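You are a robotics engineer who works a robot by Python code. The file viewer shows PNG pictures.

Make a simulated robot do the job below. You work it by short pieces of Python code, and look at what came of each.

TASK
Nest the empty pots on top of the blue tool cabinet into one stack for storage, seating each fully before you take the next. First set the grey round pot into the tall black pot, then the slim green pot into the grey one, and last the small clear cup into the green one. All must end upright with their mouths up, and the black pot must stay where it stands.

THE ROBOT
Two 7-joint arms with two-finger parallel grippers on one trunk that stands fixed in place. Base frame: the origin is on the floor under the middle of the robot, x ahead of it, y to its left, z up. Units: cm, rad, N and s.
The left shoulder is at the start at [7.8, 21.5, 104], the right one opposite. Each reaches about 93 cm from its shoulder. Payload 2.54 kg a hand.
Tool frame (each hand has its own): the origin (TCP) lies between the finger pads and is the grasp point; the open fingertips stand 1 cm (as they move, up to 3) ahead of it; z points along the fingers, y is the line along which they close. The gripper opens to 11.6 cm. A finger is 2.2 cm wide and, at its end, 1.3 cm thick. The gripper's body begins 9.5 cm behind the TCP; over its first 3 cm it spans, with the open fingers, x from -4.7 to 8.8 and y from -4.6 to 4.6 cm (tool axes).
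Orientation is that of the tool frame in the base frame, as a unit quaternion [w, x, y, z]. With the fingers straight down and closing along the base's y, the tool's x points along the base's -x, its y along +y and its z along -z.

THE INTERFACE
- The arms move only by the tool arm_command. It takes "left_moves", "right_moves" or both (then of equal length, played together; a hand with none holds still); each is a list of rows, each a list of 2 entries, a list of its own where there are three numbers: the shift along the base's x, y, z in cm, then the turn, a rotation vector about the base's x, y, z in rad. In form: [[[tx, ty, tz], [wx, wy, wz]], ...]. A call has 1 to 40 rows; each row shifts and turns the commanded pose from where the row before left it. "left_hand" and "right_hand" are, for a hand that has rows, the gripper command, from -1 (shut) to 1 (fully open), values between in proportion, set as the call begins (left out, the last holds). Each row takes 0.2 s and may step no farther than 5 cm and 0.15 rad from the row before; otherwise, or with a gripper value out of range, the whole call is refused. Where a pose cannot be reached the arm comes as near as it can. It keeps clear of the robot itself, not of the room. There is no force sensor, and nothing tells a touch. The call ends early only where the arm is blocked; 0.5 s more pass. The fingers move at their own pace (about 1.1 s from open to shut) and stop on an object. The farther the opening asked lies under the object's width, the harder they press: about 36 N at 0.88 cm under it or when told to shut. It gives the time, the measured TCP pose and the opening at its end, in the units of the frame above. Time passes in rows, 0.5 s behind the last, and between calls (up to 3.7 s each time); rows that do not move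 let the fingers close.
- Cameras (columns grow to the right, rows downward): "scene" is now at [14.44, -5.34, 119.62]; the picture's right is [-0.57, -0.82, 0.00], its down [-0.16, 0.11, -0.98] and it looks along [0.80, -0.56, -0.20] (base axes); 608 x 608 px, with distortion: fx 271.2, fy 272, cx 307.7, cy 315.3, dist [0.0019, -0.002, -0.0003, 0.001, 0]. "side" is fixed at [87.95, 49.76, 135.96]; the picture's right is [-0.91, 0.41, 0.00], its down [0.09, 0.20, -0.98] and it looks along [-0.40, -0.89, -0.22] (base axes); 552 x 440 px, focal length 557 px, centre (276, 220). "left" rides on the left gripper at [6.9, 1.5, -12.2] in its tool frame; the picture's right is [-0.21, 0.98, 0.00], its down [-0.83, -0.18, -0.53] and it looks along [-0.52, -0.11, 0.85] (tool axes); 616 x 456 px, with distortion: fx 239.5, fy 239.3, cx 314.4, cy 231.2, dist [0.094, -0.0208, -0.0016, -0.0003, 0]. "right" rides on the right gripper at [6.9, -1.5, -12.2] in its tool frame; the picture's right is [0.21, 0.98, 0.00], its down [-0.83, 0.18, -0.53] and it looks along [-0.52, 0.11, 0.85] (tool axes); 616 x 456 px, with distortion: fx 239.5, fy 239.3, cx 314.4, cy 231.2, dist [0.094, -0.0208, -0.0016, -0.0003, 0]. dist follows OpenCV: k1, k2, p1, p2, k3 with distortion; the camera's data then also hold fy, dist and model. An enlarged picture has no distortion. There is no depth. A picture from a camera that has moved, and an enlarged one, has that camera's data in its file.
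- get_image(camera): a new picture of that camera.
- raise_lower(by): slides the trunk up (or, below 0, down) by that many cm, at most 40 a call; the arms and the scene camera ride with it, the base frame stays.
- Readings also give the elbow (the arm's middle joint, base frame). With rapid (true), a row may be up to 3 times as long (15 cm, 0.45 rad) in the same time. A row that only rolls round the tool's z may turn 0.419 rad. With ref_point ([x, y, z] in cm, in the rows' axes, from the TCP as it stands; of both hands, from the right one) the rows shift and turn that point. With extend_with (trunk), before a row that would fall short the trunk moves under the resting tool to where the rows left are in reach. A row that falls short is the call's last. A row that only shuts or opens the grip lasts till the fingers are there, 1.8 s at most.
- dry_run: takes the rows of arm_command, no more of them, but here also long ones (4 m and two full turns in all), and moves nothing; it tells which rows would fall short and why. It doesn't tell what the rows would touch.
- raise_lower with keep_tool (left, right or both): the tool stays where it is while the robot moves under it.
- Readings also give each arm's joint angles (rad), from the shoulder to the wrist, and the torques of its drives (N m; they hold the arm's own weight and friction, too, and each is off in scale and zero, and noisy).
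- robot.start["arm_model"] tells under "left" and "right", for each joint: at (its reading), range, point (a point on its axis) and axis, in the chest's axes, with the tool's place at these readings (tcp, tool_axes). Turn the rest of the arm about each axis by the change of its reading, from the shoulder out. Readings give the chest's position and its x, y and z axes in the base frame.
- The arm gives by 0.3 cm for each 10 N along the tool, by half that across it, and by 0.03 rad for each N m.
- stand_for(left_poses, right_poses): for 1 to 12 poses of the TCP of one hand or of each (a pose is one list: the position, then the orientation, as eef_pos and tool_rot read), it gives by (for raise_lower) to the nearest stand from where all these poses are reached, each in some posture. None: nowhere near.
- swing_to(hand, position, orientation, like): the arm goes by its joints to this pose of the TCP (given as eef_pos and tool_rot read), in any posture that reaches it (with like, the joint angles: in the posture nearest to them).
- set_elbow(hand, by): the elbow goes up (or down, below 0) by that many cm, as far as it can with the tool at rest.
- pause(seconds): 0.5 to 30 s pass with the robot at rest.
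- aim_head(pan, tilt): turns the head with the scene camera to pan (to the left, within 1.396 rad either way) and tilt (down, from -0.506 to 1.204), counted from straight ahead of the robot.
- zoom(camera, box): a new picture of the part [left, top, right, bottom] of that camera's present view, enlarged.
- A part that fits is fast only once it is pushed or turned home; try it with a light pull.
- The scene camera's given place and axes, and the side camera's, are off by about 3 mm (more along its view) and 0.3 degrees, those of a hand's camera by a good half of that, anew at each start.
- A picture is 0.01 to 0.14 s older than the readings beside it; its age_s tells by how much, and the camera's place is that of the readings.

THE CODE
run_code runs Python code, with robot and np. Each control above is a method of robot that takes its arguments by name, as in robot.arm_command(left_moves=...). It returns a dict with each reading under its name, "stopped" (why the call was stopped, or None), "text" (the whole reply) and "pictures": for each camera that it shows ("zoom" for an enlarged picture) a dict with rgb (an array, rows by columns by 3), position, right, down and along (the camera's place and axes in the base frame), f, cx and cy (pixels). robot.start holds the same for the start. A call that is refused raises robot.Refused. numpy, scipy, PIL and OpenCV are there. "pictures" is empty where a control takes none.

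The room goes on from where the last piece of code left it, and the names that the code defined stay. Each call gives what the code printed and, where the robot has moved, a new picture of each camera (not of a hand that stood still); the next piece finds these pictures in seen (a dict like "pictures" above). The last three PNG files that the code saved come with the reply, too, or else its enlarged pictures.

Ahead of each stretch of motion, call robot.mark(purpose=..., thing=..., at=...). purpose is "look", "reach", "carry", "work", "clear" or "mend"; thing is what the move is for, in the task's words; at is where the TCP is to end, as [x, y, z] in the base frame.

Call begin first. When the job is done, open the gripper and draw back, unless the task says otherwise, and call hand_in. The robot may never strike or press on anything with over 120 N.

Request:
begin()

```text
The code runs in /workdir/runs/start0.
clock: 0.0
left_eef_pos: [33.08, -4.28, 130.05]
left_tool_rot: [0.0, 0.0, 1.0, -0.001]
left_opening: 11.61
left_joint angles: [2.848, 0.066, -1.892, 1.073, -0.333, 2.011, -2.053]
left_joint torques: [9.2, 6.93, 2.46, -6.57, -0.07, 0.07, -0.04]
left_elbow: [18.48, 22.02, 137.12]
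right_eef_pos: [40.9, -46.43, 126.86]
right_tool_rot: [0.0, 0.001, 1.0, 0.001]
right_opening: 11.63
right_joint angles: [2.628, -0.08, 1.775, 1.023, 0.579, 2.011, 2.077]
right_joint torques: [12.08, -3.88, -3.82, -5.68, 0.13, -0.11, 0.05]
right_elbow: [25.5, -21.0, 134.19]
trunk travel left (down, up): [-27.6, 1.3]
chest position: [4.71, -0.09, 103.97]
chest axes: [[1.0, 0.0, 0.0], [0.0, 1.0, 0.0], [0.0, 0.0, 1.0]]
head pan, tilt: [-0.609, 0.201]
at 0 s; pictures: scene, right, left, side
```

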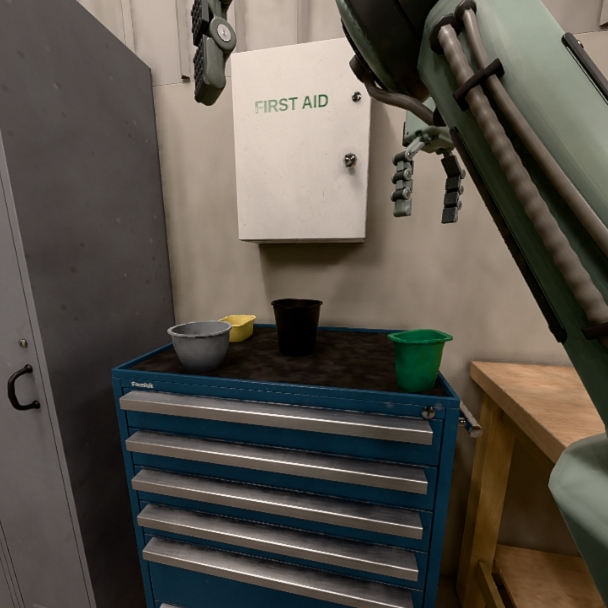

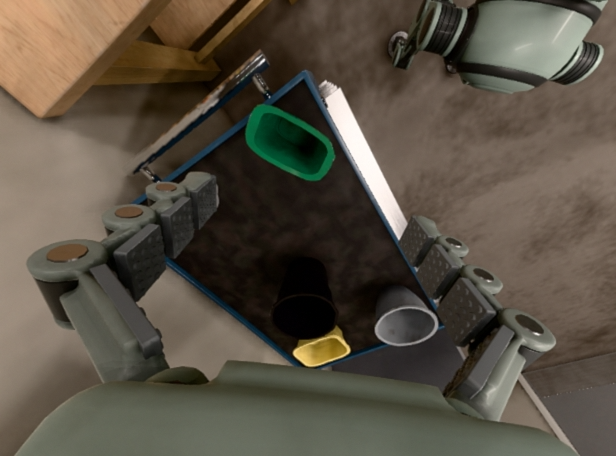

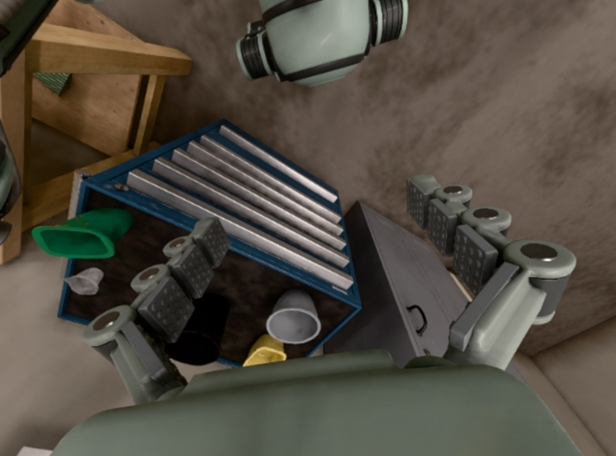

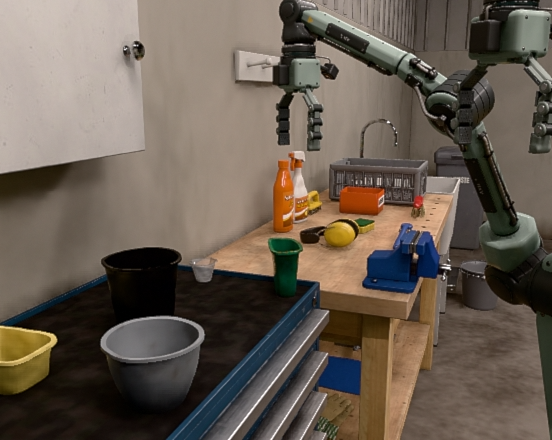

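```python
import json
print(robot.start.keys())
for k,v in robot.start['pictures'].items():
    print(k,{a:b for a,b in v.items() if a!='rgb'})
print(robot.start['arm_model'])
print(robot.start['text'])
Z={}
Z['s1']=robot.zoom(camera='scene',box=[150,270,350,400])
Z['s2']=robot.zoom(camera='scene',box=[360,300,480,420])
Z['d1']=robot.zoom(camera='side',box=[80,220,240,420])
print({a:b for a,b in Z['s1']['pictures']['zoom'].items() if a!='rgb'}, Z['s1']['pictures']['zoom']['rgb'].shape)
```

```text
dict_keys(['stopped', 'text', 'clock', 'left_eef_pos', 'left_tool_rot', 'left_opening', 'left_joint angles', 'left_joint torques', 'left_elbow', 'right_eef_pos', 'right_tool_rot', 'right_opening', 'right_joint angles', 'right_joint torques', 'right_elbow', 'trunk travel left (down, up)', 'chest position', 'chest axes', 'head pan, tilt', 'pictures', 'arm_model'])
scene {'position': array([ 14.44,  -5.34, 119.62]), 'right': array([-0.5729, -0.8197,  0.    ]), 'down': array([-0.1631,  0.114 , -0.98  ]), 'along': array([ 0.8033, -0.5614, -0.199 ]), 'f': 271.2, 'cx': 307.7, 'cy': 315.3, 'fy': 272.0, 'dist': array([ 0.0019, -0.002 , -0.0003,  0.001 ,  0.    ]), 'model': 'radial', 'age_s': 0.043}
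right {'position': array([ 33.93, -48.03, 139.16]), 'right': array([-0.2146,  0.9767, -0.0017]), 'down': array([0.8259, 0.1823, 0.5334]), 'along': array([ 0.5214,  0.1131, -0.8458]), 'f': 239.5, 'cx': 314.4, 'cy': 231.2, 'fy': 239.3, 'dist': array([ 0.094 , -0.0208, -0.0016, -0.0003,  0.    ]), 'model': 'radial', 'age_s': 0.023}
left {'position': array([ 25.97,  -2.85, 142.24]), 'right': array([ 0.2134,  0.9769, -0.0031]), 'down': array([ 0.8253, -0.1787,  0.5357]), 'along': array([ 0.5228, -0.1169, -0.8444]), 'f': 239.5, 'cx': 314.4, 'cy': 231.2, 'fy': 239.3, 'dist': array([ 0.094 , -0.0208, -0.0016, -0.0003,  0.    ]), 'model': 'radial', 'age_s': 0.04}
side {'position': array([ 87.95,  49.76, 135.96]), 'right': array([-0.9141,  0.4055,  0.    ]), 'down': array([ 0.0886,  0.1998, -0.9758]), 'along': array([-0.3957, -0.892 , -0.2186]), 'f': 557.2, 'cx': 276.0, 'cy': 220.0, 'age_s': 0.101}
{'left': {'at': [2.84838, 0.06615, -1.89246, 1.07373, -0.33266, 2.00992, -2.05338], 'range': [[-1.15192, 2.96706], [-0.40143, 2.56563], [-2.56563, 2.56563], [0.03491, 2.51327], [-2.86234, 2.86234], [-2.00713, 2.00713], [-3.00197, 3.00197]], 'point': [[3.0, 15.06, 0.0], [3.0, 21.5, 0.0], [6.03, 22.19, 10.03], [13.74, 21.92, 33.37], [18.5, 14.23, 39.74], [28.2, -4.28, 49.63], [28.21, -4.3, 44.13]], 'axis': [[0.0, -1.0, 0.0], [-0.9573, 0.0, 0.289], [-0.2884, -0.0661, -0.9552], [0.9022, 0.3154, -0.2942], [-0.4194, 0.8006, -0.4279], [0.8856, 0.4645, 0.001], [-0.0023, 0.0022, 1.0]], 'slides': [False, False, False, False, False, False, False], 'tcp': [28.25, -4.34, 26.13], 'tool_axes': [[-1.0, -0.0005, -0.0023], [-0.0005, 1.0, -0.0022], [0.0023, -0.0022, -1.0]]}, 'right': {'at': [2.62847, -0.07976, 1.77465, 1.02276, 0.57893, 2.00992, 2.07642], 'range': [[-1.15192, 2.96706], [-0.40143, 2.56563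], [-2.56563, 2.56563], [0.03491, 2.51327], [-2.86234, 2.86234], [-2.00713, 2.00713], [-3.00197, 3.00197]], 'point': [[3.0, -15.06, 0.0], [3.0, -21.5, 0.0], [8.14, -20.66, 9.12], [20.56, -20.66, 30.33], [25.94, -28.12, 36.48], [36.07, -46.43, 46.32], [36.07, -46.43, 40.82]], 'axis': [[0.0, -1.0, 0.0], [0.8712, 0.0, -0.4909], [0.4893, 0.0797, 0.8685], [0.8453, 0.2018, -0.4948], [0.4382, -0.7917, 0.4258], [0.8748, 0.4844, 0.0004], [0.0006, -0.0004, -1.0]], 'slides': [False, False, False, False, False, False, False], 'tcp': [36.08, -46.44, 22.82], 'tool_axes': [[-1.0, -0.0001, -0.0006], [-0.0001, 1.0, -0.0004], [0.0006, -0.0004, -1.0]]}}
clock: 0.0
left_eef_pos: [33.08, -4.28, 130.05]
left_tool_rot: [0.0, 0.0, 1.0, -0.001]
left_opening: 11.61
left_joint angles: [2.848, 0.066, -1.892, 1.073, -0.333, 2.011, -2.053]
left_joint torques: [9.2, 6.93, 2.46, -6.57, -0.07, 0.07, -0.04]
left_elbow: [18.48, 22.02, 137.12]
right_eef_pos: [40.9, -46.43, 126.86]
right_tool_rot: [0.0, 0.001, 1.0, 0.001]
right_opening: 11.63
right_joint angles: [2.628, -0.08, 1.775, 1.023, 0.579, 2.011, 2.077]
right_joint torques: [12.08, -3.88, -3.82, -5.68, 0.13, -0.11, 0.05]
right_elbow: [25.5, -21.0, 134.19]
trunk travel left (down, up): [-27.6, 1.3]
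chest position: [4.71, -0.09, 103.97]
chest axes: [[1.0, 0.0, 0.0], [0.0, 1.0, 0.0], [0.0, 0.0, 1.0]]
head pan, tilt: [-0.609, 0.201]
{'position': array([ 14.44,  -5.34, 119.62]), 'right': array([-0.5729, -0.8197,  0.    ]), 'down': array([-0.1631,  0.114 , -0.98  ]), 'along': array([ 0.8033, -0.5614, -0.199 ]), 'f': 823.6, 'cx': 479.6, 'cy': 244.1, 'age_s': 0.043} (608, 608, 3)
at 0 s; pictures: 002_zoom.png, 003_zoom.png, 004_zoom.png
```

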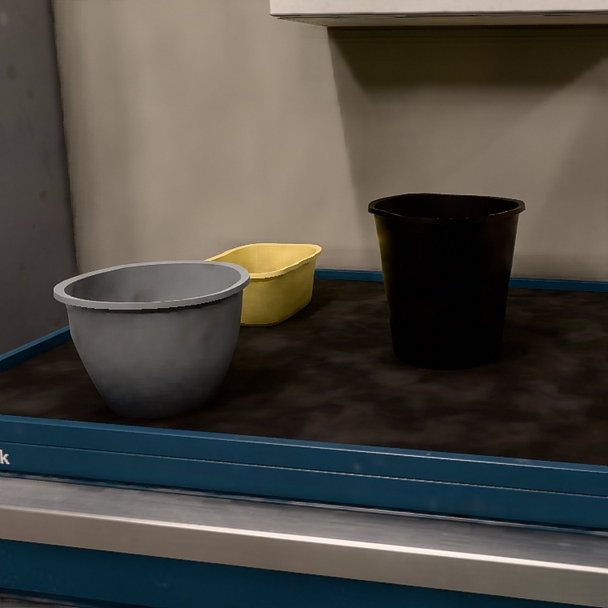

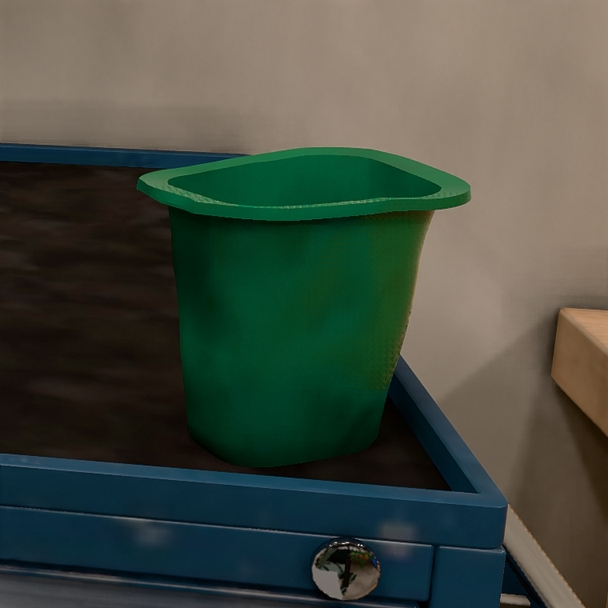

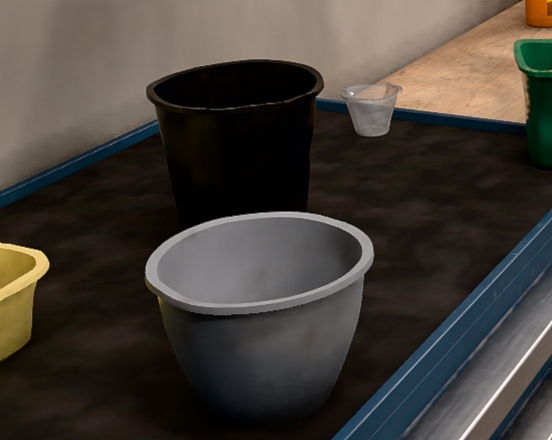

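```python
from PIL import Image
import cv2
def zz(name,cam,box):
    r=robot.zoom(camera=cam,box=box); p=r['pictures']['zoom']; Z[name]=p
    Image.fromarray(p['rgb']).save(name+'.png'); print(name,p['rgb'].shape,p['f'],p['cx'],p['cy']); return p
for k in ['s1','s2','d1']: Z[k]=Z[k]['pictures']['zoom']
zz('r1','right',[255,245,455,385])
zz('r2','right',[225,85,365,195])
zz('l1','left',[20,195,160,305])
```

```text
r1 (456, 616, 3) 753.3 185.7 -28.0
r2 (456, 616, 3) 1030.3 389.1 608.7
l1 (456, 616, 3) 1028.8 1208.4 149.6
at 0 s; pictures: r1.png, r2.png, l1.png
```

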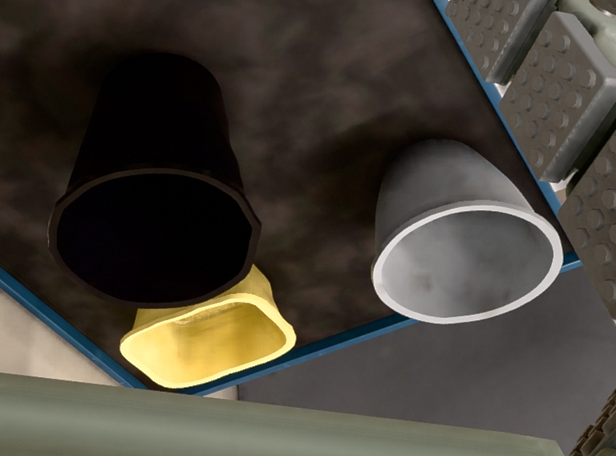

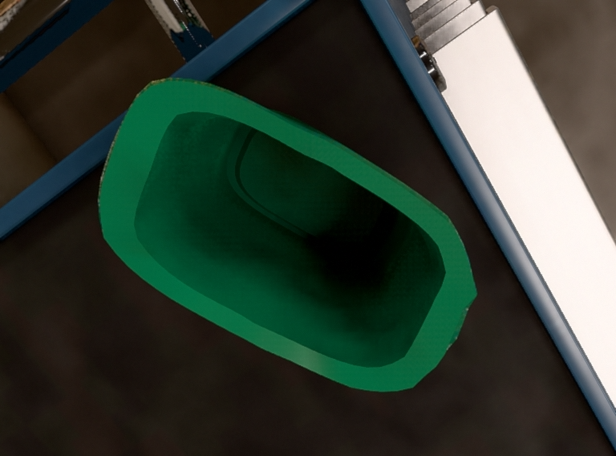

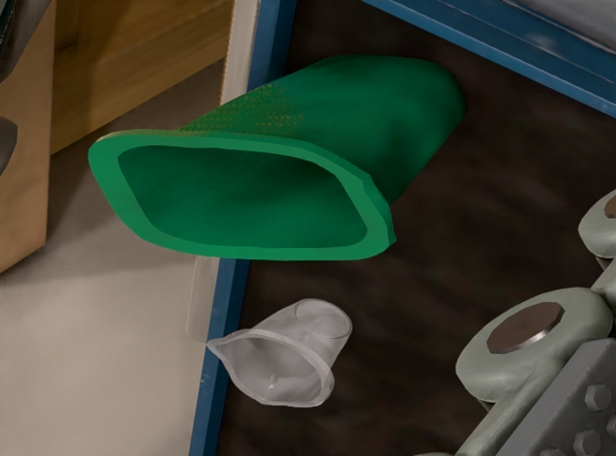

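```python
zz('d2','side',[170,225,320,315])
zz('d3','side',[180,250,230,290])
zz('l2','left',[150,275,350,385])
```

```text
d2 (440, 552, 3) 2050.4 390.1 36.0
d3 (440, 552, 3) 6128.8 1057.0 -330.0
l2 (456, 616, 3) 761.9 503.1 -76.9
at 0 s; pictures: d2.png, d3.png, l2.png
```

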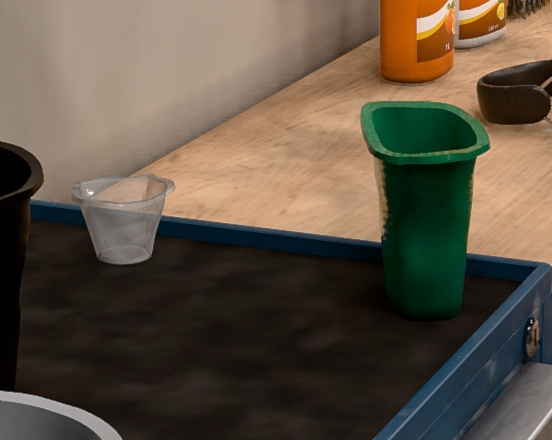

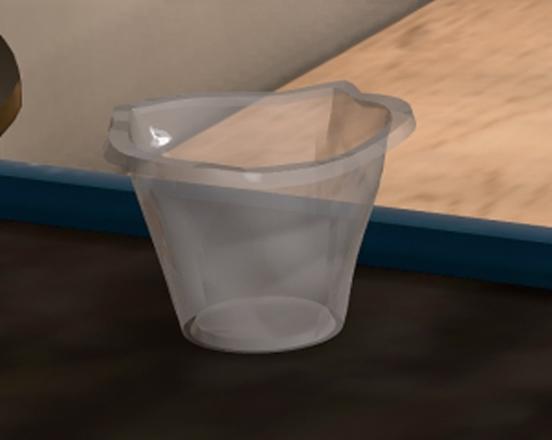

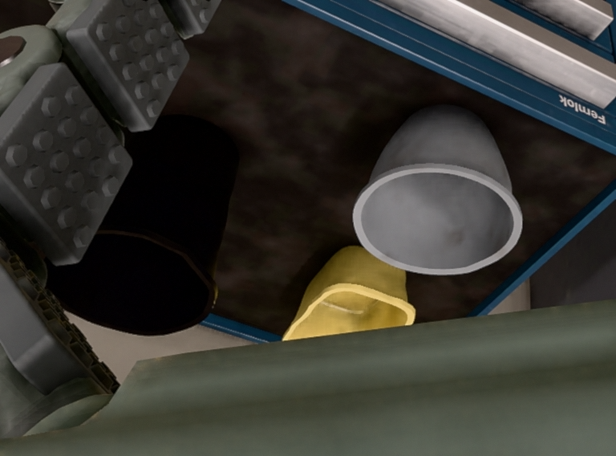

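```python
def ray(p,u,v):
    fy=p.get('fy',p['f'])
    if 'dist' in p and p['dist'] is not None:
        K=np.array([[p['f'],0,p['cx']],[0,fy,p['cy']],[0,0,1.]])
        x,y=cv2.undistortPoints(np.array([[[u,v]]],float),K,np.array(p['dist'],float))[0,0]
    else:
        x=(u-p['cx'])/p['f']; y=(v-p['cy'])/fy
    d=np.array(p['along'])+x*np.array(p['right'])+y*np.array(p['down'])
    return np.array(p['position'],float),d/np.linalg.norm(d)
def onz(p,u,v,z):
    o,d=ray(p,u,v); return o+d*(z-o[2])/d[2]
def proj(p,X):
    X=np.atleast_2d(np.array(X,float))-np.array(p['position'])
    c=np.stack([X@np.array(p['right']),X@np.array(p['down']),X@np.array(p['along'])],1)
    fy=p.get('fy',p['f'])
    if 'dist' in p and p['dist'] is not None:
        K=np.array([[p['f'],0,p['cx']],[0,fy,p['cy']],[0,0,1.]])
        return cv2.projectPoints(c,np.zeros(3),np.zeros(3),K,np.array(p['dist'],float))[0][:,0]
    return np.stack([p['cx']+p['f']*c[:,0]/c[:,2],p['cy']+fy*c[:,1]/c[:,2]],1)
def tri(*obs):
    A=np.zeros((3,3));b=np.zeros(3);R=[]
    for p,u,v in obs:
        o,d=ray(p,u,v);M=np.eye(3)-np.outer(d,d);A+=M;b+=M@o;R.append((o,M))
    X=np.linalg.solve(A,b)
    return X.round(2),[round(float(np.linalg.norm(M@(X-o))),2) for o,M in R]
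P0=robot.start['pictures']
print('corner front right',tri((P0['scene'],459,400),(P0['right'],307,71),(P0['side'],319,283),(P0['left'],81,176)))
print('corner front left',tri((P0['scene'],112,370),(P0['right'],443,325),(P0['left'],361,307)))
zz('gs','scene',[160,305,240,385])
zz('gd','side',[92,305,217,415])
zz('gr','right',[365,280,445,350])
```

```text
corner front right (array([ 33.68, -49.24,  96.93]), [0.22, 0.09, 0.35, 0.61])
corner front left (array([81.8 , -2.14, 96.66]), [0.41, 0.26, 0.43])
gs (608, 608, 3) 2057.3 1122.0 79.1
gd (440, 552, 3) 2228.7 762.0 -340.0
gr (456, 616, 3) 1590.1 -278.6 -316.7
at 0 s; pictures: gs.png, gd.png, gr.png
```

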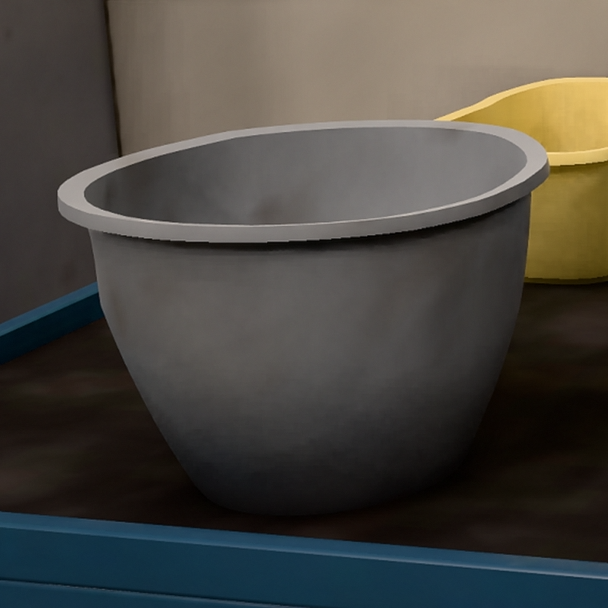

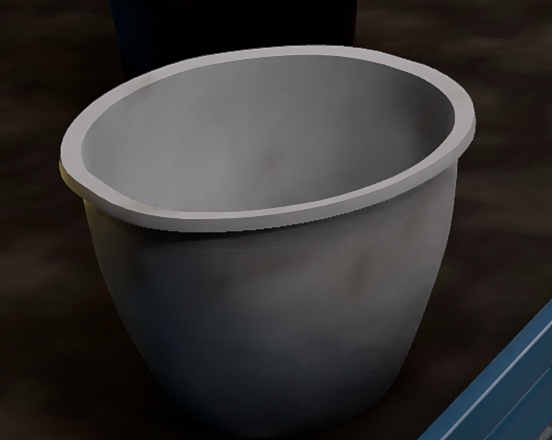

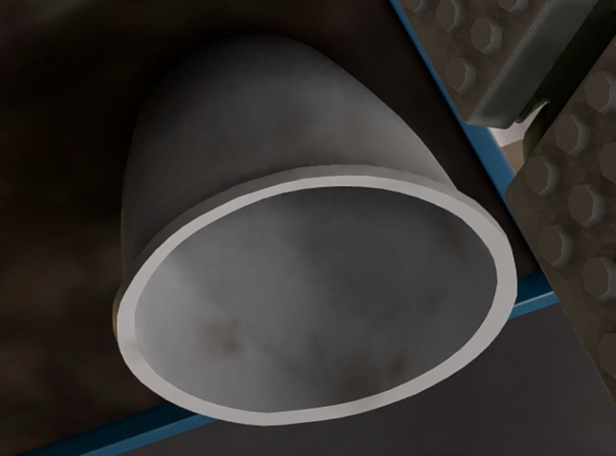

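```python
def bright(name,g=0.5):
    im=(255*(Z[name]['rgb']/255.)**g).astype(np.uint8); Image.fromarray(im).save(name+'.png')
zz('bs','scene',[260,288,335,363]);bright('bs')
zz('bd','side',[92,238,192,328]);bright('bd')
zz('br','right',[255,250,355,345]);bright('br',0.45)
```

```text
bs (608, 608, 3) 2198.2 386.8 221.3
bd (440, 552, 3) 2723.9 931.1 -88.0
br (456, 616, 3) 1170.5 353.3 -91.6
at 0 s; pictures: bs.png, bd.png, br.png
```

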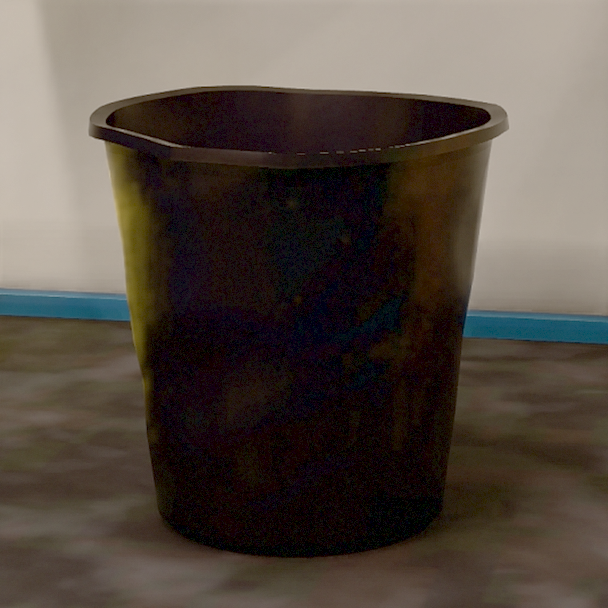

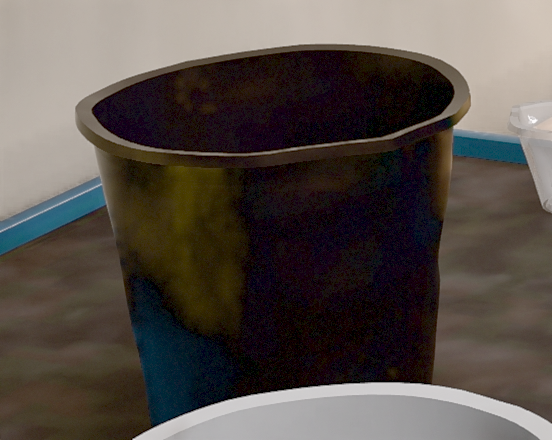

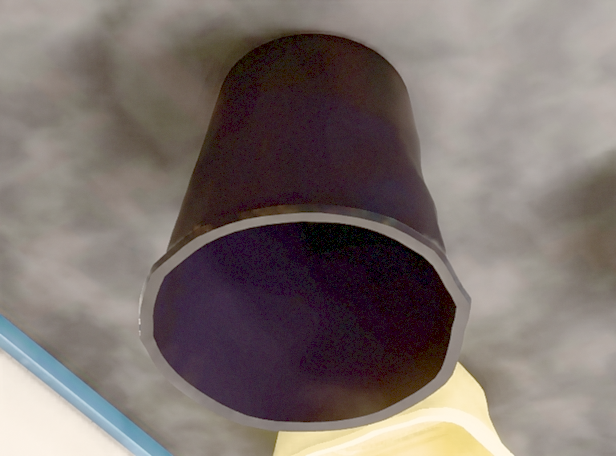

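```python
from scipy.optimize import least_squares
def ellres(P,c,a,b,th,n=2):
    d=P[:,:2]-c; x=d@[np.cos(th),np.sin(th)]; y=d@[-np.sin(th),np.cos(th)]
    r=(np.abs(x/a)**n+np.abs(y/b)**n)**(1/n); return (r-1)*np.hypot(x,y)/r
def fitrim(obs,x0,n=2,verbose=True):
    # image-space distance of picked points to projected outline
    t=np.linspace(0,2*np.pi,1441)
    def outline(x):
        cx,cy,z,a,b,th=x[:6]
        ex=a*np.sign(np.cos(t))*np.abs(np.cos(t))**(2/n); ey=b*np.sign(np.sin(t))*np.abs(np.sin(t))**(2/n)
        return np.stack([cx+ex*np.cos(th)-ey*np.sin(th),cy+ex*np.sin(th)+ey*np.cos(th),z+0*t],1)
    def f(x):
        O=outline(x);R=[]
        for p,pts in obs:
            q=proj(p,O);s=np.linalg.norm(np.array(p['position'])-x[:3])/p['f']
            A=q[:-1];B=q[1:];D=B-A
            for uv in pts:
                k=np.clip(((uv-A)*D).sum(1)/((D*D).sum(1)+1e-12),0,1)
                R.append(np.linalg.norm(A+k[:,None]*D-uv,axis=1).min()*s)
        return np.array(R)
    r=least_squares(f,x0)
    print(r.x.round(2),'rms',np.sqrt((r.fun**2).mean()).round(3))
    if verbose:
      for p,pts in obs:
        Q=np.array([onz(p,u,v,r.x[2]) for u,v in pts])
        rr=least_squares(lambda x:ellres(Q,x[:2],x[2],x[3],x[4],n),r.x[[0,1,3,4,5]])
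        print('   view',rr.x.round(2))
    return r.x
gin=[(Z['gs'],[(83,194),(100,178),(150,158),(230,139),(320,129),(400,126),(470,132),(510,142),(527,160),(510,181),(460,202),(380,217),(280,224),(180,223),(110,212)]),
(Z['gd'],[(82,152),(95,120),(140,88),(220,62),(310,54),(390,66),(440,90),(455,118),(440,146),(390,177),(300,203),(200,212),(130,201),(95,177)]),
(Z['gr'],[(134,322),(150,280),(200,230),(270,195),(340,186),(420,197),(475,230),(497,275),(480,325),(420,378),(340,405),(270,412),(200,397),(150,362)])]
G=fitrim(gin,[68,-9,106,6,5.5,0.3])
bin_=[(Z['bs'],[(106,120),(125,105),(180,94),(230,90),(300,93),(400,97),(470,106),(490,118),(470,131),(400,146),(300,153),(180,146),(130,133)]),
(Z['bd'],[(91,110),(110,92),(170,71),(250,56),(330,50),(400,58),(440,72),(454,92),(440,115),(380,138),(300,147),(220,153),(150,147),(105,130)]),
(Z['br'],[(153,320),(163,278),(210,242),(260,226),(310,221),(380,234),(430,263),(456,305),(445,360),(400,402),(330,421),(270,420),(210,397),(170,362)])]
B=fitrim(bin_,[70,-33,110,6,6,0.3])
nin=[(Z['r2'],[(134,220),(150,160),(177,116),(210,113),(270,135),(340,172),(400,208),(437,243),(446,272),(425,320),(405,358),(370,367),(320,350),(260,323),(190,286),(150,256)]),
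(Z['l1'],[(118,157),(135,147),(200,149),(280,156),(325,170),(345,190),(367,230),(355,244),(300,248),(230,246),(175,236),(150,220),(130,187)]),
(Z['s2'],[(168,182),(200,172),(260,161),(310,154),(360,156),(400,167),(441,187),(430,195),(380,199),(280,206),(230,203),(190,192)]),
(Z['d2'],[(373,115),(385,106),(420,107),(450,112),(470,124),(477,140),(465,149),(430,152),(395,152),(381,142)])]
N=fitrim(nin,[42,-46,107,5,2.6,0.9],n=3.5)
nout=[(Z['r2'],[(101,220),(108,165),(130,105),(152,82),(200,84),(270,113),(350,152),(420,197),(455,235),(473,295),(445,350),(412,388),(370,390),(300,369),(220,330),(150,288),(110,248)])]
Q=np.array([onz(Z['r2'],u,v,N[2]) for u,v in nout[0][1]])
print(least_squares(lambda x:ellres(Q,x[:2],x[2],x[3],x[4],3.5),N[[0,1,3,4,5]]).x.round(2))
print('cup base',tri((Z['d3'],262,325),(Z['l1'],323,319)))
print('cup spout',tri((Z['d3'],343,82),(Z['l1'],206,343)))
```

```text
[ 34.44 -11.13 104.93  67.97   4.54  -9.62] rms 0.988
   view [ 76.05 -19.58   6.12   5.93 -15.21]
   view [ 75.11 -19.2    5.95   6.09  -9.99]
   view [ 74.98 -18.59   5.94   5.97 -10.25]
[ 40.01 -23.16 109.06   5.74  50.23  82.72] rms 0.88
   view [ 72.06 -42.02   6.45  -5.81  97.42]
   view [ 71.89 -42.09   6.06   6.15  83.64]
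   view [ 71.93 -41.64   5.96   6.02  83.33]
[ 42.01 -49.28 106.1    4.8    2.65   1.28] rms 0.166
   view [ 41.99 -49.4    4.85   2.65   1.3 ]
   view [ 42.07 -49.06   4.69   2.61   1.27]
   view [ 41.94 -49.77   4.78   2.78   1.33]
   view [ 41.85 -49.94   4.89   2.64   1.29]
[ 42.07 -49.48   5.85   3.3    1.29]
cup base (array([ 55.09, -63.28,  96.28]), [0.16, 0.16])
cup spout (array([ 52.65, -65.31, 100.47]), [0.18, 0.18])
at 0 s; pictures: none, as the robot has not moved
```

```python
G=fitrim(gin,[75.2,-19,105,6,5.9,0.3])
B=fitrim(bin_,[72,-42,109,6,5.9,0.3])
def rimouter(name,pts,z,x0):
    Q=np.array([onz(Z[name],u,v,z) for u,v in pts])
    print(name,least_squares(lambda x:ellres(Q,x[:2],x[2],x[3],x[4]),x0).x.round(2))
rimouter('gr',[(117,325),(135,275),(190,222),(265,184),(340,175),(430,188),(490,222),(516,280),(495,335),(430,388),(345,417),(270,425),(190,407),(135,367)],G[2],G[[0,1,3,4,5]])
rimouter('br',[(140,320),(153,271),(205,232),(260,216),(310,211),(385,224),(440,258),(470,305),(457,365),(405,411),(330,430),(270,429),(200,403),(160,368)],B[2],B[[0,1,3,4,5]])
# bases
for nm,pts,x0 in [('bs',[(160,515),(185,540),(240,554),(300,557),(360,552),(410,537),(440,513)],B),('br',[(222,85),(240,58),(275,39),(315,34),(360,42),(395,68),(408,95)],B),('gs',[(208,500),(240,512),(300,516),(360,510),(420,495),(455,473)],G)]:
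    for z in [95.5,96,96.5]:
        Q=np.array([onz(Z[nm],u,v,z) for u,v in pts])
        print(nm,z,least_squares(lambda x:np.hypot(*(Q[:,:2]-x[:2]).T)-x[2],[x0[0],x0[1],4]).x.round(2))
zz('cl','left',[58,260,112,302])
zz('ns','scene',[380,320,460,400])
zz('nd','side',[255,230,325,304])
```

```text
[ 74.94 -18.86 105.12   6.04   5.91   0.65] rms 0.169
   view [ 75.24 -19.4    6.04   5.85   0.49]
   view [ 75.19 -18.78   6.05   5.91   1.01]
   view [ 74.75 -18.76   5.94   5.9    0.75]
[ 71.89 -41.74 109.13   6.08   5.97   0.15] rms 0.103
   view [ 7.172e+01 -4.180e+01  6.410e+00  5.780e+00  3.000e-02]
   view [ 71.92 -41.87   6.14   6.04   0.39]
   view [ 71.85 -41.66   6.01   5.95   0.08]
gr [ 74.84 -18.68   6.61   6.47   0.91]
br [ 71.91 -41.64   6.57   6.47   0.21]
bs 95.5 [ 73.79 -43.24   4.69]
bs 96 [ 72.56 -42.46   4.59]
bs 96.5 [ 71.33 -41.67   4.49]
br 95.5 [ 72.68 -41.58   4.72]
br 96 [ 72.24 -41.65   4.66]
br 96.5 [ 71.8  -41.72   4.61]
gs 95.5 [ 76.82 -19.69   3.85]
gs 96 [ 75.52 -19.39   3.77]
gs 96.5 [ 74.23 -19.09   3.69]
cl (456, 616, 3) 2719.9 2750.7 -309.1
ns (608, 608, 3) 2068.2 -551.0 -36.0
nd (440, 552, 3) 3312.9 192.8 -59.5
at 0 s; pictures: cl.png, ns.png, nd.png
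```

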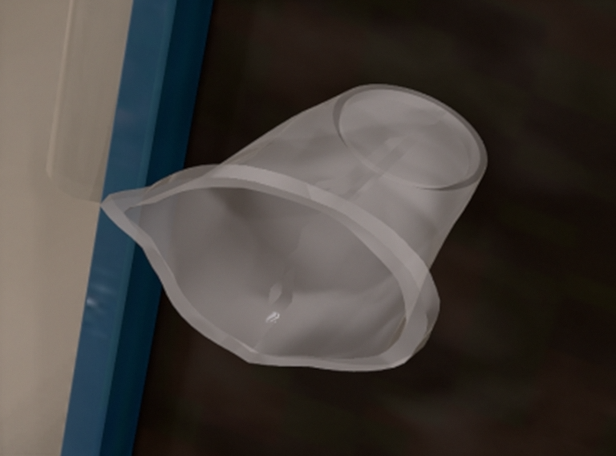

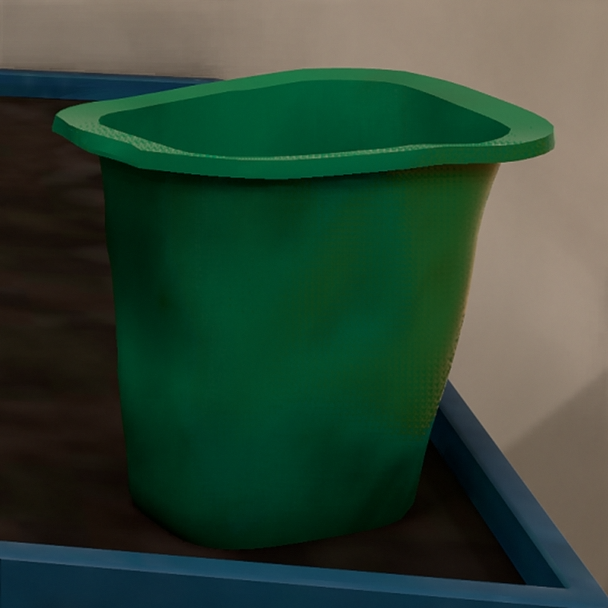

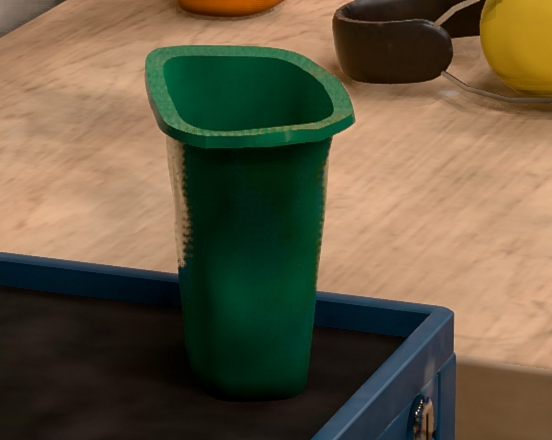

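```python
np.set_printoptions(suppress=True,linewidth=160)
print('aid box corner',tri((P0['scene'],365,238),(P0['side'],145,150)))
print('knob',tri((P0['scene'],350,160),(P0['side'],137,50)))
cout=[(Z['cl'],[(170,305),(205,338),(300,366),(360,371),(405,360),(421,310),(405,265),(360,225),(310,197),(250,181),(200,178),(150,255)]),
(Z['d3'],[(110,130),(130,152),(180,164),(240,171),(300,169),(360,152),(400,125),(408,106),(380,96),(280,90),(200,92),(150,98)])]
C=fitrim(cout,[54.7,-63,100.4,2.6,2.6,0.3])
for nm,pts in [('cl',[(103,204),(250,362),(405,364),(170,305),(421,310),(360,225),(250,181),(200,178),(150,255)]),('d3',[(110,130),(118,107),(343,82),(408,106),(245,174),(280,90)])]:
    for u,v in pts:
        q=onz(Z[nm],u,v,C[2]);d=q[:2]-C[:2];print(nm,u,v,q.round(2),np.hypot(*d).round(2),np.degrees(np.arctan2(d[1],d[0])).round(0))
def profile(p,c,pts):
    for u,v in pts:
        o,d=ray(p,u,v); t=((c[:2]-o[:2])@d[:2])/(d[:2]@d[:2]); q=o+t*d
        print('  z %.2f r %.2f'%(q[2],np.hypot(*(q[:2]-c[:2]))),end=';')
    print()
print('grey gd');profile(Z['gd'],np.array([75.15,-18.8]),[(84,200),(92,245),(110,295),(135,350),(160,392)]);profile(Z['gd'],np.array([75.15,-18.8]),[(457,160),(455,205),(445,260),(425,315),(400,375)])
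print('grey gs');profile(Z['gs'],np.array([75.2,-19.4]),[(90,232),(96,275),(105,320),(140,390),(180,460),(208,498)]);profile(Z['gs'],np.array([75.2,-19.4]),[(531,195),(528,250),(520,305),(503,370),(478,430),(457,470)])
print('black bs');profile(Z['bs'],B,[(105,145),(115,200),(128,290),(140,370),(150,450),(158,505)]);profile(Z['bs'],B,[(492,142),(483,200),(472,290),(460,370),(451,450),(443,505)])
print('green ns');profile(Z['ns'],N,[(100,160),(108,240),(117,320),(122,400),(131,495)]);profile(Z['ns'],N,[(500,165),(480,230),(463,320),(440,400),(413,505)])
print('green nd');profile(Z['nd'],N,[(166,140),(172,200),(179,270),(184,340),(192,380)]);profile(Z['nd'],N,[(332,140),(325,200),(318,270),(312,340),(307,385)])
print('cup d3');profile(Z['d3'],C,[(130,178),(155,250),(183,335)]);profile(Z['d3'],C,[(386,160),(366,235),(343,325)])
zz('fr','side',[255,50,355,160])
zz('fs','scene',[375,115,485,235])
zz('fl','side',[440,20,552,170])
```

```text
aid box corner (array([ 67.03, -60.68, 125.41]), [0.07, 0.07])
knob (array([ 68.48, -55.82, 143.8 ]), [0.09, 0.09])
[ 55.12 -62.58 100.66   2.98   2.65  11.82] rms 0.131
   view [ 55.06 -62.55   2.91   2.66  11.66]
   view [ 55.23 -62.91   2.97   2.83  12.09]
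cl 103 204 [ 52.41 -64.72 100.66] 3.45 -142.0
cl 250 362 [ 57.05 -64.93 100.66] 3.04 -51.0
cl 405 364 [ 57.81 -61.69 100.66] 2.83 18.0
cl 170 305 [ 55.21 -65.41 100.66] 2.84 -88.0
cl 421 310 [ 56.46 -60.28 100.66] 2.66 60.0
cl 360 225 [ 54.04 -59.91 100.66] 2.88 112.0
cl 250 181 [ 52.5  -61.3  100.66] 2.92 154.0
cl 200 178 [ 52.21 -62.24 100.66] 2.93 173.0
cl 150 255 [ 53.86 -64.79 100.66] 2.55 -120.0
d3 110 130 [ 57.98 -63.89 100.66] 3.14 -25.0
d3 118 107 [ 57.41 -65.36 100.66] 3.6 -51.0
d3 343 82 [ 52.77 -65.23 100.66] 3.54 -132.0
d3 408 106 [ 52.09 -63.08 100.66] 3.07 -171.0
d3 245 174 [ 56.38 -60.   100.66] 2.86 64.0
d3 280 90 [ 54.1  -65.2  100.66] 2.81 -111.0
grey gd
  z 103.42 r 5.95;  z 101.82 r 5.81;  z 99.96 r 5.36;  z 97.85 r 4.70;  z 96.18 r 4.00;
  z 103.51 r 6.02;  z 101.89 r 5.90;  z 99.90 r 5.51;  z 97.90 r 4.78;  z 95.72 r 3.87;
grey gs
  z 104.11 r 6.02;  z 102.86 r 5.98;  z 101.53 r 5.88;  z 99.33 r 5.18;  z 97.05 r 4.32;  z 95.75 r 3.69;
  z 104.00 r 5.87;  z 102.31 r 5.69;  z 100.60 r 5.37;  z 98.59 r 4.76;  z 96.75 r 3.93;  z 95.54 r 3.25;
black bs
  z 108.39 r 5.71;  z 106.64 r 5.44;  z 103.74 r 5.11;  z 101.12 r 4.79;  z 98.46 r 4.53;  z 96.61 r 4.32;
  z 108.41 r 6.36;  z 106.56 r 6.09;  z 103.65 r 5.77;  z 101.02 r 5.41;  z 98.36 r 5.13;  z 96.49 r 4.89;
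green ns
  z 104.70 r 4.35;  z 102.66 r 4.03;  z 100.58 r 3.69;  z 98.48 r 3.45;  z 95.95 r 3.07;
  z 105.63 r 4.47;  z 104.01 r 4.20;  z 101.77 r 4.04;  z 99.70 r 3.73;  z 96.92 r 3.38;
green nd
  z 104.52 r 2.75;  z 102.37 r 2.55;  z 99.85 r 2.31;  z 97.30 r 2.14;  z 95.84 r 1.86;
  z 104.55 r 2.93;  z 102.40 r 2.71;  z 99.88 r 2.49;  z 97.33 r 2.30;  z 95.68 r 2.14;
cup d3
  z 99.82 r 2.74;  z 98.31 r 2.30;  z 96.52 r 1.81;
  z 99.98 r 2.28;  z 98.44 r 1.85;  z 96.58 r 1.35;
fr (440, 552, 3) 2228.7 160.0 680.0
fs (608, 608, 3) 1380.2 -316.5 1014.5
fl (440, 552, 3) 1634.3 -257.6 586.7
at 0 s; pictures: fr.png, fs.png, fl.png
```

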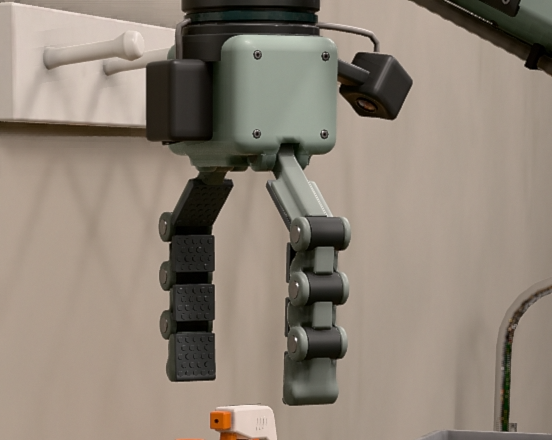

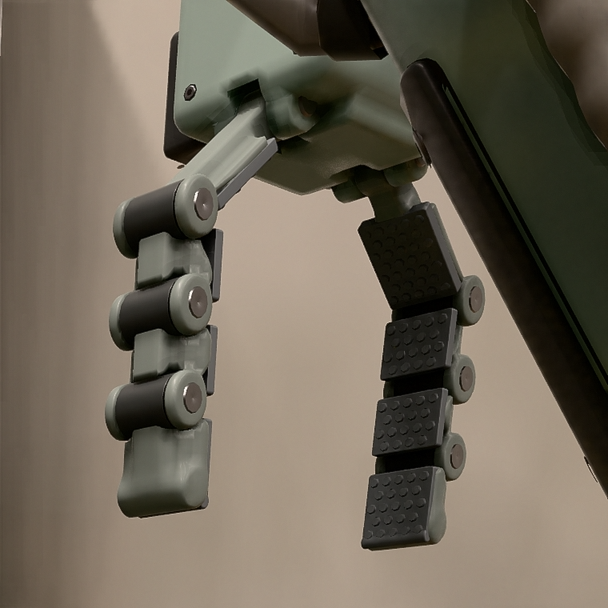

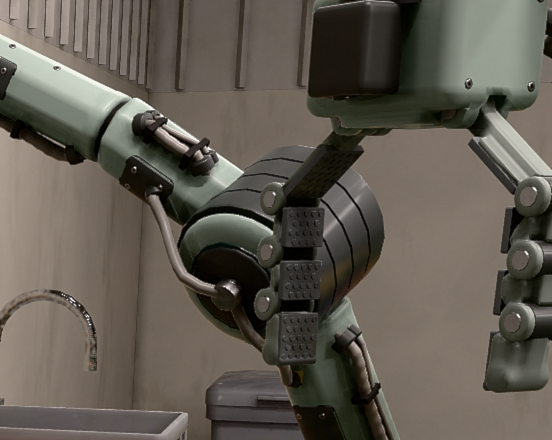

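```python
from scipy.spatial.transform import Rotation as Rot, Slerp, RotationSpline
from scipy.interpolate import CubicSpline, PchipInterpolator
S={'r':robot.start}
def cur():
    r=S['r'];q=r['right_tool_rot'];return np.array(r['right_eef_pos'],float),Rot.from_quat([q[1],q[2],q[3],q[0]])
def quat(R):
    q=R.as_quat();return [float(q[3]),float(q[0]),float(q[1]),float(q[2])]
def uv(a): a=np.radians(a);return np.array([np.cos(a),np.sin(a),0])
K=np.array([0,0,1.])
def Rpinch(a,al):   # closing along azimuth a, fingers leaning toward a, camera on the right
    z=np.sin(np.radians(al))*uv(a)-np.cos(np.radians(al))*K;x=uv(a-90);return Rot.from_matrix(np.stack([x,np.cross(z,x),z],1))
def Rlean(a,al):    # fingers leaning toward a, closing across it, camera on top
    z=np.sin(np.radians(al))*uv(a)-np.cos(np.radians(al))*K;x=np.cos(np.radians(al))*uv(a)+np.sin(np.radians(al))*K;return Rot.from_matrix(np.stack([x,np.cross(z,x),z],1))
def path(wps,start=None,vmax=3.5,wmax=0.12,nmin=3,ease=True):
    p0,R0=start or cur()
    Ps=np.array([p0]+[w[0] for w in wps],float);Rs=Rot.concatenate([R0]+[w[1] for w in wps])
    seg=[max(np.linalg.norm(Ps[i+1]-Ps[i])/vmax,(Rs[i+1]*Rs[i].inv()).magnitude()/wmax,1e-3) for i in range(len(wps))]
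    s=np.concatenate([[0],np.cumsum(seg)])
    fp=PchipInterpolator(s,Ps);fr=Slerp(s,Rs)
    n=max(nmin,int(np.ceil(s[-1]))+(2 if ease else 0))
    while True:
        w=np.ones(n)
        if ease and n>=3:
            w=np.minimum(1,np.minimum((np.arange(n)+0.8)/2.2,(n-1-np.arange(n)+0.7)/2.7))
        t=np.clip(np.concatenate([[0],np.cumsum(w)])/w.sum()*s[-1],0,s[-1])
        P=fp(t);R=fr(t)
        rows=[[(P[i+1]-P[i]).tolist(),(R[i+1]*R[i].inv()).as_rotvec().tolist()] for i in range(n)]
        if max(np.linalg.norm(r[0]) for r in rows)<4.9 and max(np.linalg.norm(r[1]) for r in rows)<0.147: return rows
        n+=1
def show(r):
    S['r']=r
    print({k:r[k] for k in ['stopped','clock','right_eef_pos','right_tool_rot','right_opening','right_joint angles','right_joint torques','right_elbow','chest position'] if k in r})
def go(wps,hand=None,**k):
    rows=path(wps,**k);kw={} if hand is None else {'right_hand':hand}
    r=robot.arm_command(right_moves=rows,**kw);show(r)
    p,R=cur();print('rows',len(rows),'err',(p-wps[-1][0]).round(2),(R*wps[-1][1].inv()).as_rotvec().round(3));return r
def op(w): return float(np.clip(2*w/11.62-1,-1,1))
def dry(wps,start=None):
    p,R=start or cur();rows=[]
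    for q,Q in wps:
        rows.append([(np.array(q)-p).tolist(),(Q*R.inv()).as_rotvec().tolist()]);p,R=np.array(q),Q
    print(robot.dry_run(right_moves=rows)['text'])
Gc=np.array([74.9,-18.8,105.1]);Bc=np.array([71.9,-41.7,109.1]);Nc=np.array([42.05,-49.45,106.1]);Cc=np.array([55.1,-62.6,100.6])
g1=Gc-6.25*uv(3);b1=Bc-6.25*uv(-22)
W=[(g1+[-1,0,6.5],Rpinch(3,6)),(g1+[0,0,1],Rpinch(3,6)),(g1+[-2,-2,14],Rpinch(0,14)),(b1+[-1.3,0.5,11.3],Rpinch(-22,14)),(b1+[0,0,6],Rpinch(-22,6)),(b1+[0,0,2],Rpinch(-22,6)),(b1+[-2,1,9],Rpinch(-22,12))]
dry(W)
W2=[(Nc+[1,3,8],Rlean(-106,35)),(Nc,Rlean(-106,35)),(Nc+[5,0,15],Rlean(-95,35)),(Bc+[0,0,13],Rlean(-55,38)),(Bc+[0,0,3],Rlean(-60,35)),(Bc+[-3,3,9],Rlean(-60,35))]
dry(W+W2)
W3=[(Cc+[-4,0,8],Rlean(-4,35)),(Cc,Rlean(-4,35)),(Cc+[3,4,16],Rlean(10,35)),(Bc+[0,0,10],Rlean(30,40)),(Bc+[0,0,4.5],Rlean(30,35))]
dry(W+W2+W3)
```

```text
right hand would fall short: row 1, 2, 3, 4 (row 1: the arm would meet the other arm; short by 11.4 cm and 0.454 rad; another posture of the arm reaches the last pose; with extend_with the robot looks for a place from which the rows are in reach)
right hand would fall short: row 1, 2, 3, 4, 13 (row 1: the arm would meet the other arm; short by 11.4 cm and 0.454 rad; another posture of the arm reaches the last pose; with extend_with the robot looks for a place from which the rows are in reach)
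right hand would fall short: row 1, 2, 3, 4, 13 (row 1: the arm would meet the other arm; short by 11.4 cm and 0.454 rad; another posture of the arm reaches the last pose; with extend_with the robot looks for a place from which the rows are in reach)
at 0 s; pictures: scene, side
```

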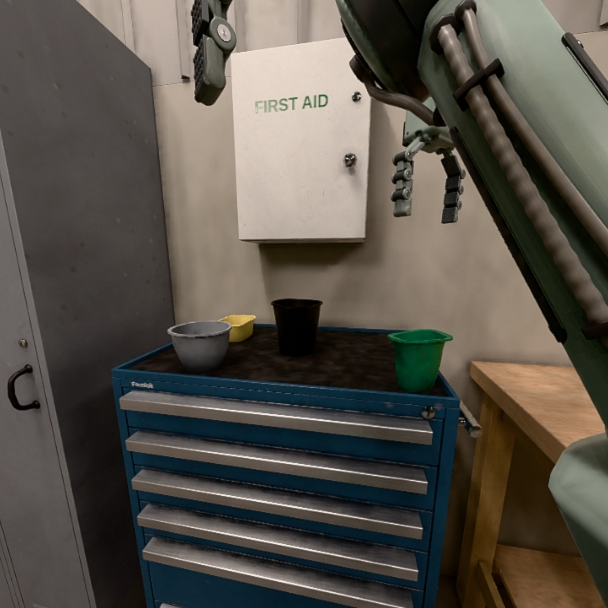

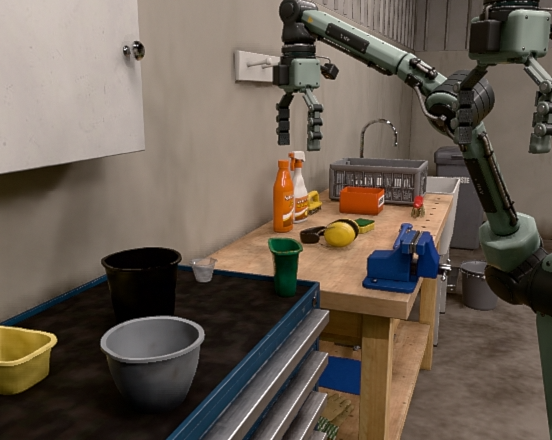

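```python
def dry2(wps,lshift,start=None):
    p,R=start or cur();rows=[]
    for q,Q in wps:
        rows.append([(np.array(q)-p).tolist(),(Q*R.inv()).as_rotvec().tolist()]);p,R=np.array(q),Q
    L=[[list(lshift),[0,0,0]]]+[[[0,0,0],[0,0,0]]]*(len(rows)-1)
    r=robot.dry_run(right_moves=rows,left_moves=L);print(lshift,r['text']);return r
for ls in [(0,8,0),(0,12,0),(0,16,-3),(0,22,-5)]:
    r=dry2(W+W2+W3,ls)
print(r.keys())
print(robot.stand_for(right_poses=[list(map(float,p))+quat(R) for p,R in (W+W2)[:12]])['text'])
```

```text
(0, 8, 0) every row is in reach
(0, 12, 0) every row is in reach
(0, 16, -3) every row is in reach
(0, 22, -5) every row is in reach
dict_keys(['stopped', 'text', 'every row is in reach', 'pictures'])
by: None
at 0 s; pictures: scene, side
```

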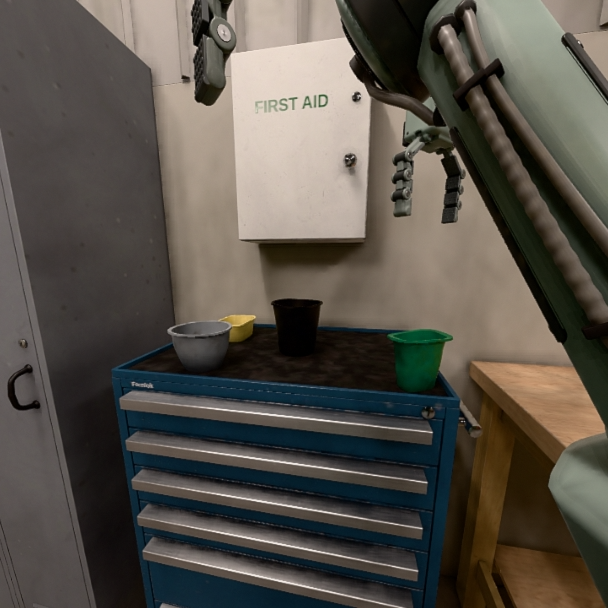

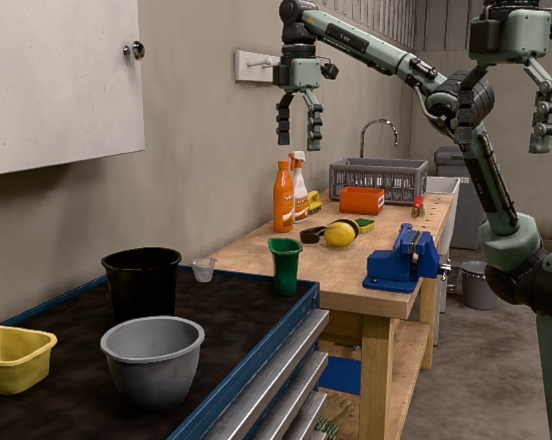

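```python
sh=np.array([7.75,-21.55,104.0])
print([round(float(np.linalg.norm(p-23.5*R.as_matrix()[:,2]-sh)),1) for p,R in W+W2+W3])
tgt=g1+[-0.7,0,6.8]
rows=path([(tgt,Rpinch(3,6))])
n=len(rows);m=8
w=np.sin(np.pi*(np.arange(m)+.5)/m);w/=w.sum()
L=[[[0,12*float(w[i]) if i<m else 0,0],[0,0,0]] for i in range(n)]
d=robot.dry_run(right_moves=rows,left_moves=L);print(n,d['text'])
if 'every row' in d['text']:
    robot.mark(purpose='reach',thing='grey round pot',at=tgt.tolist())
    r=robot.arm_command(right_moves=rows,left_moves=L,right_hand=op(4.0));show(r)
```

```text
[65.3, 63.8, 65.3, 66.7, 68.0, 66.0, 65.5, 50.3, 46.1, 56.3, 67.3, 64.2, 64.1, 55.4, 54.9, 62.8, 66.9, 65.6]
16 every row is in reach
{'stopped': None, 'clock': 3.8, 'right_eef_pos': [68.0, -19.08, 111.92], 'right_tool_rot': [-0.041, 0.725, -0.686, 0.035], 'right_opening': 4.0, 'right_joint angles': [2.318, -0.312, 2.318, 0.757, 0.813, 1.707, 1.255], 'right_joint torques': [20.66, 1.53, -4.2, -5.27, 0.28, -0.31, 0.02], 'right_elbow': [33.41, -12.33, 126.17], 'chest position': [4.71, -0.09, 104.01]}
at 4 s; pictures: scene, right, left, side
```

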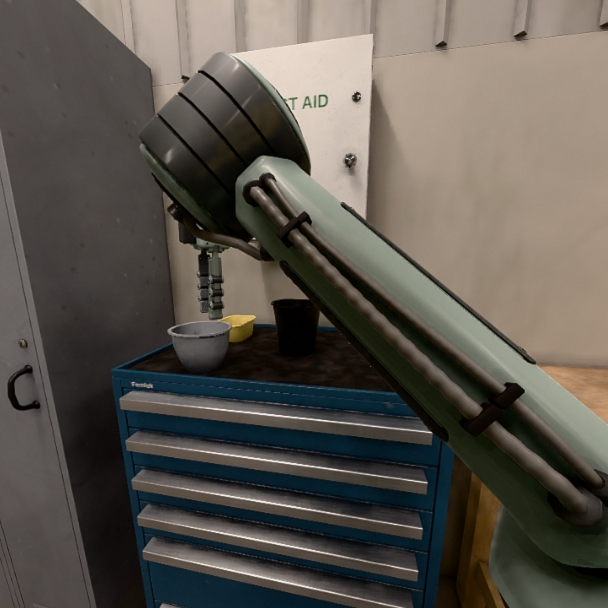

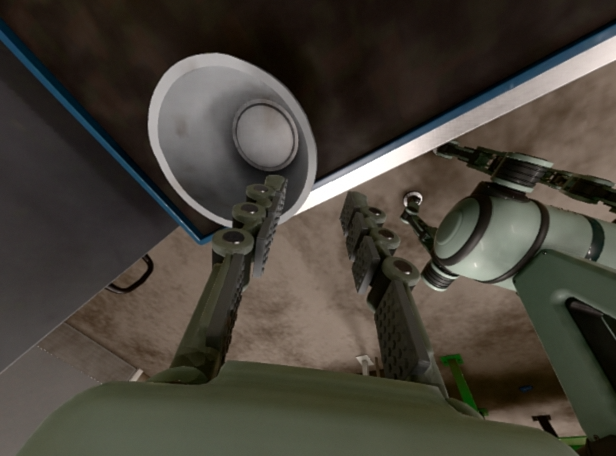

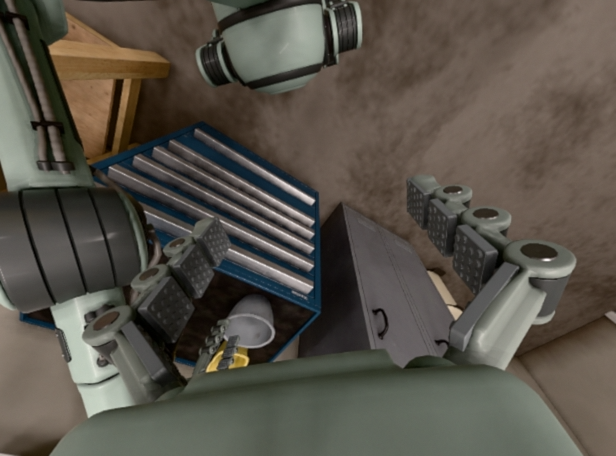

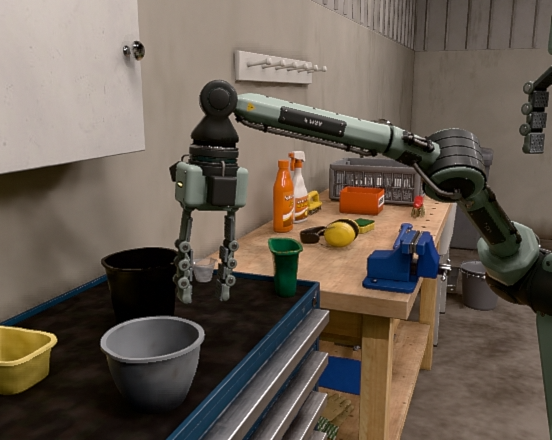

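```python
def overlay(name,curves,g=1.0):
    p=Z[name];im=(255*(p['rgb']/255.)**g).astype(np.uint8).copy()
    for X,col in curves:
        for q in proj(p,X):
            if np.all(np.abs(q)<5000): cv2.circle(im,(int(round(q[0])),int(round(q[1]))),1,col,-1)
    Image.fromarray(im).save(name+'.png')
def circ(c,r,n=48): t=np.linspace(0,2*np.pi,n,endpoint=False);return np.array(c)+np.stack([r*np.cos(t),r*np.sin(t),0*t],1)
def tipbox(w,zt):
    p,R=cur();return p+R.apply([[x,s*w/2,z] for s in(-1,1) for x in (-1.1,1.1) for z in (0,1,2,3)])
zz('a','right',[130,40,400,240]);zz('b','side',[150,230,270,350]);zz('c','scene',[170,270,250,350])
for k in 'abc': overlay(k,[(circ(Gc,5.95),(255,0,0)),(circ(Gc,6.55),(0,255,0)),(tipbox(4,3),(255,255,0))])
```

```text
a (456, 616, 3) 565.2 416.1 431.7
b (440, 552, 3) 2042.9 518.0 -36.7
c (608, 608, 3) 2057.3 1046.0 343.8
at 4 s; pictures: a.png, b.png, c.png
```

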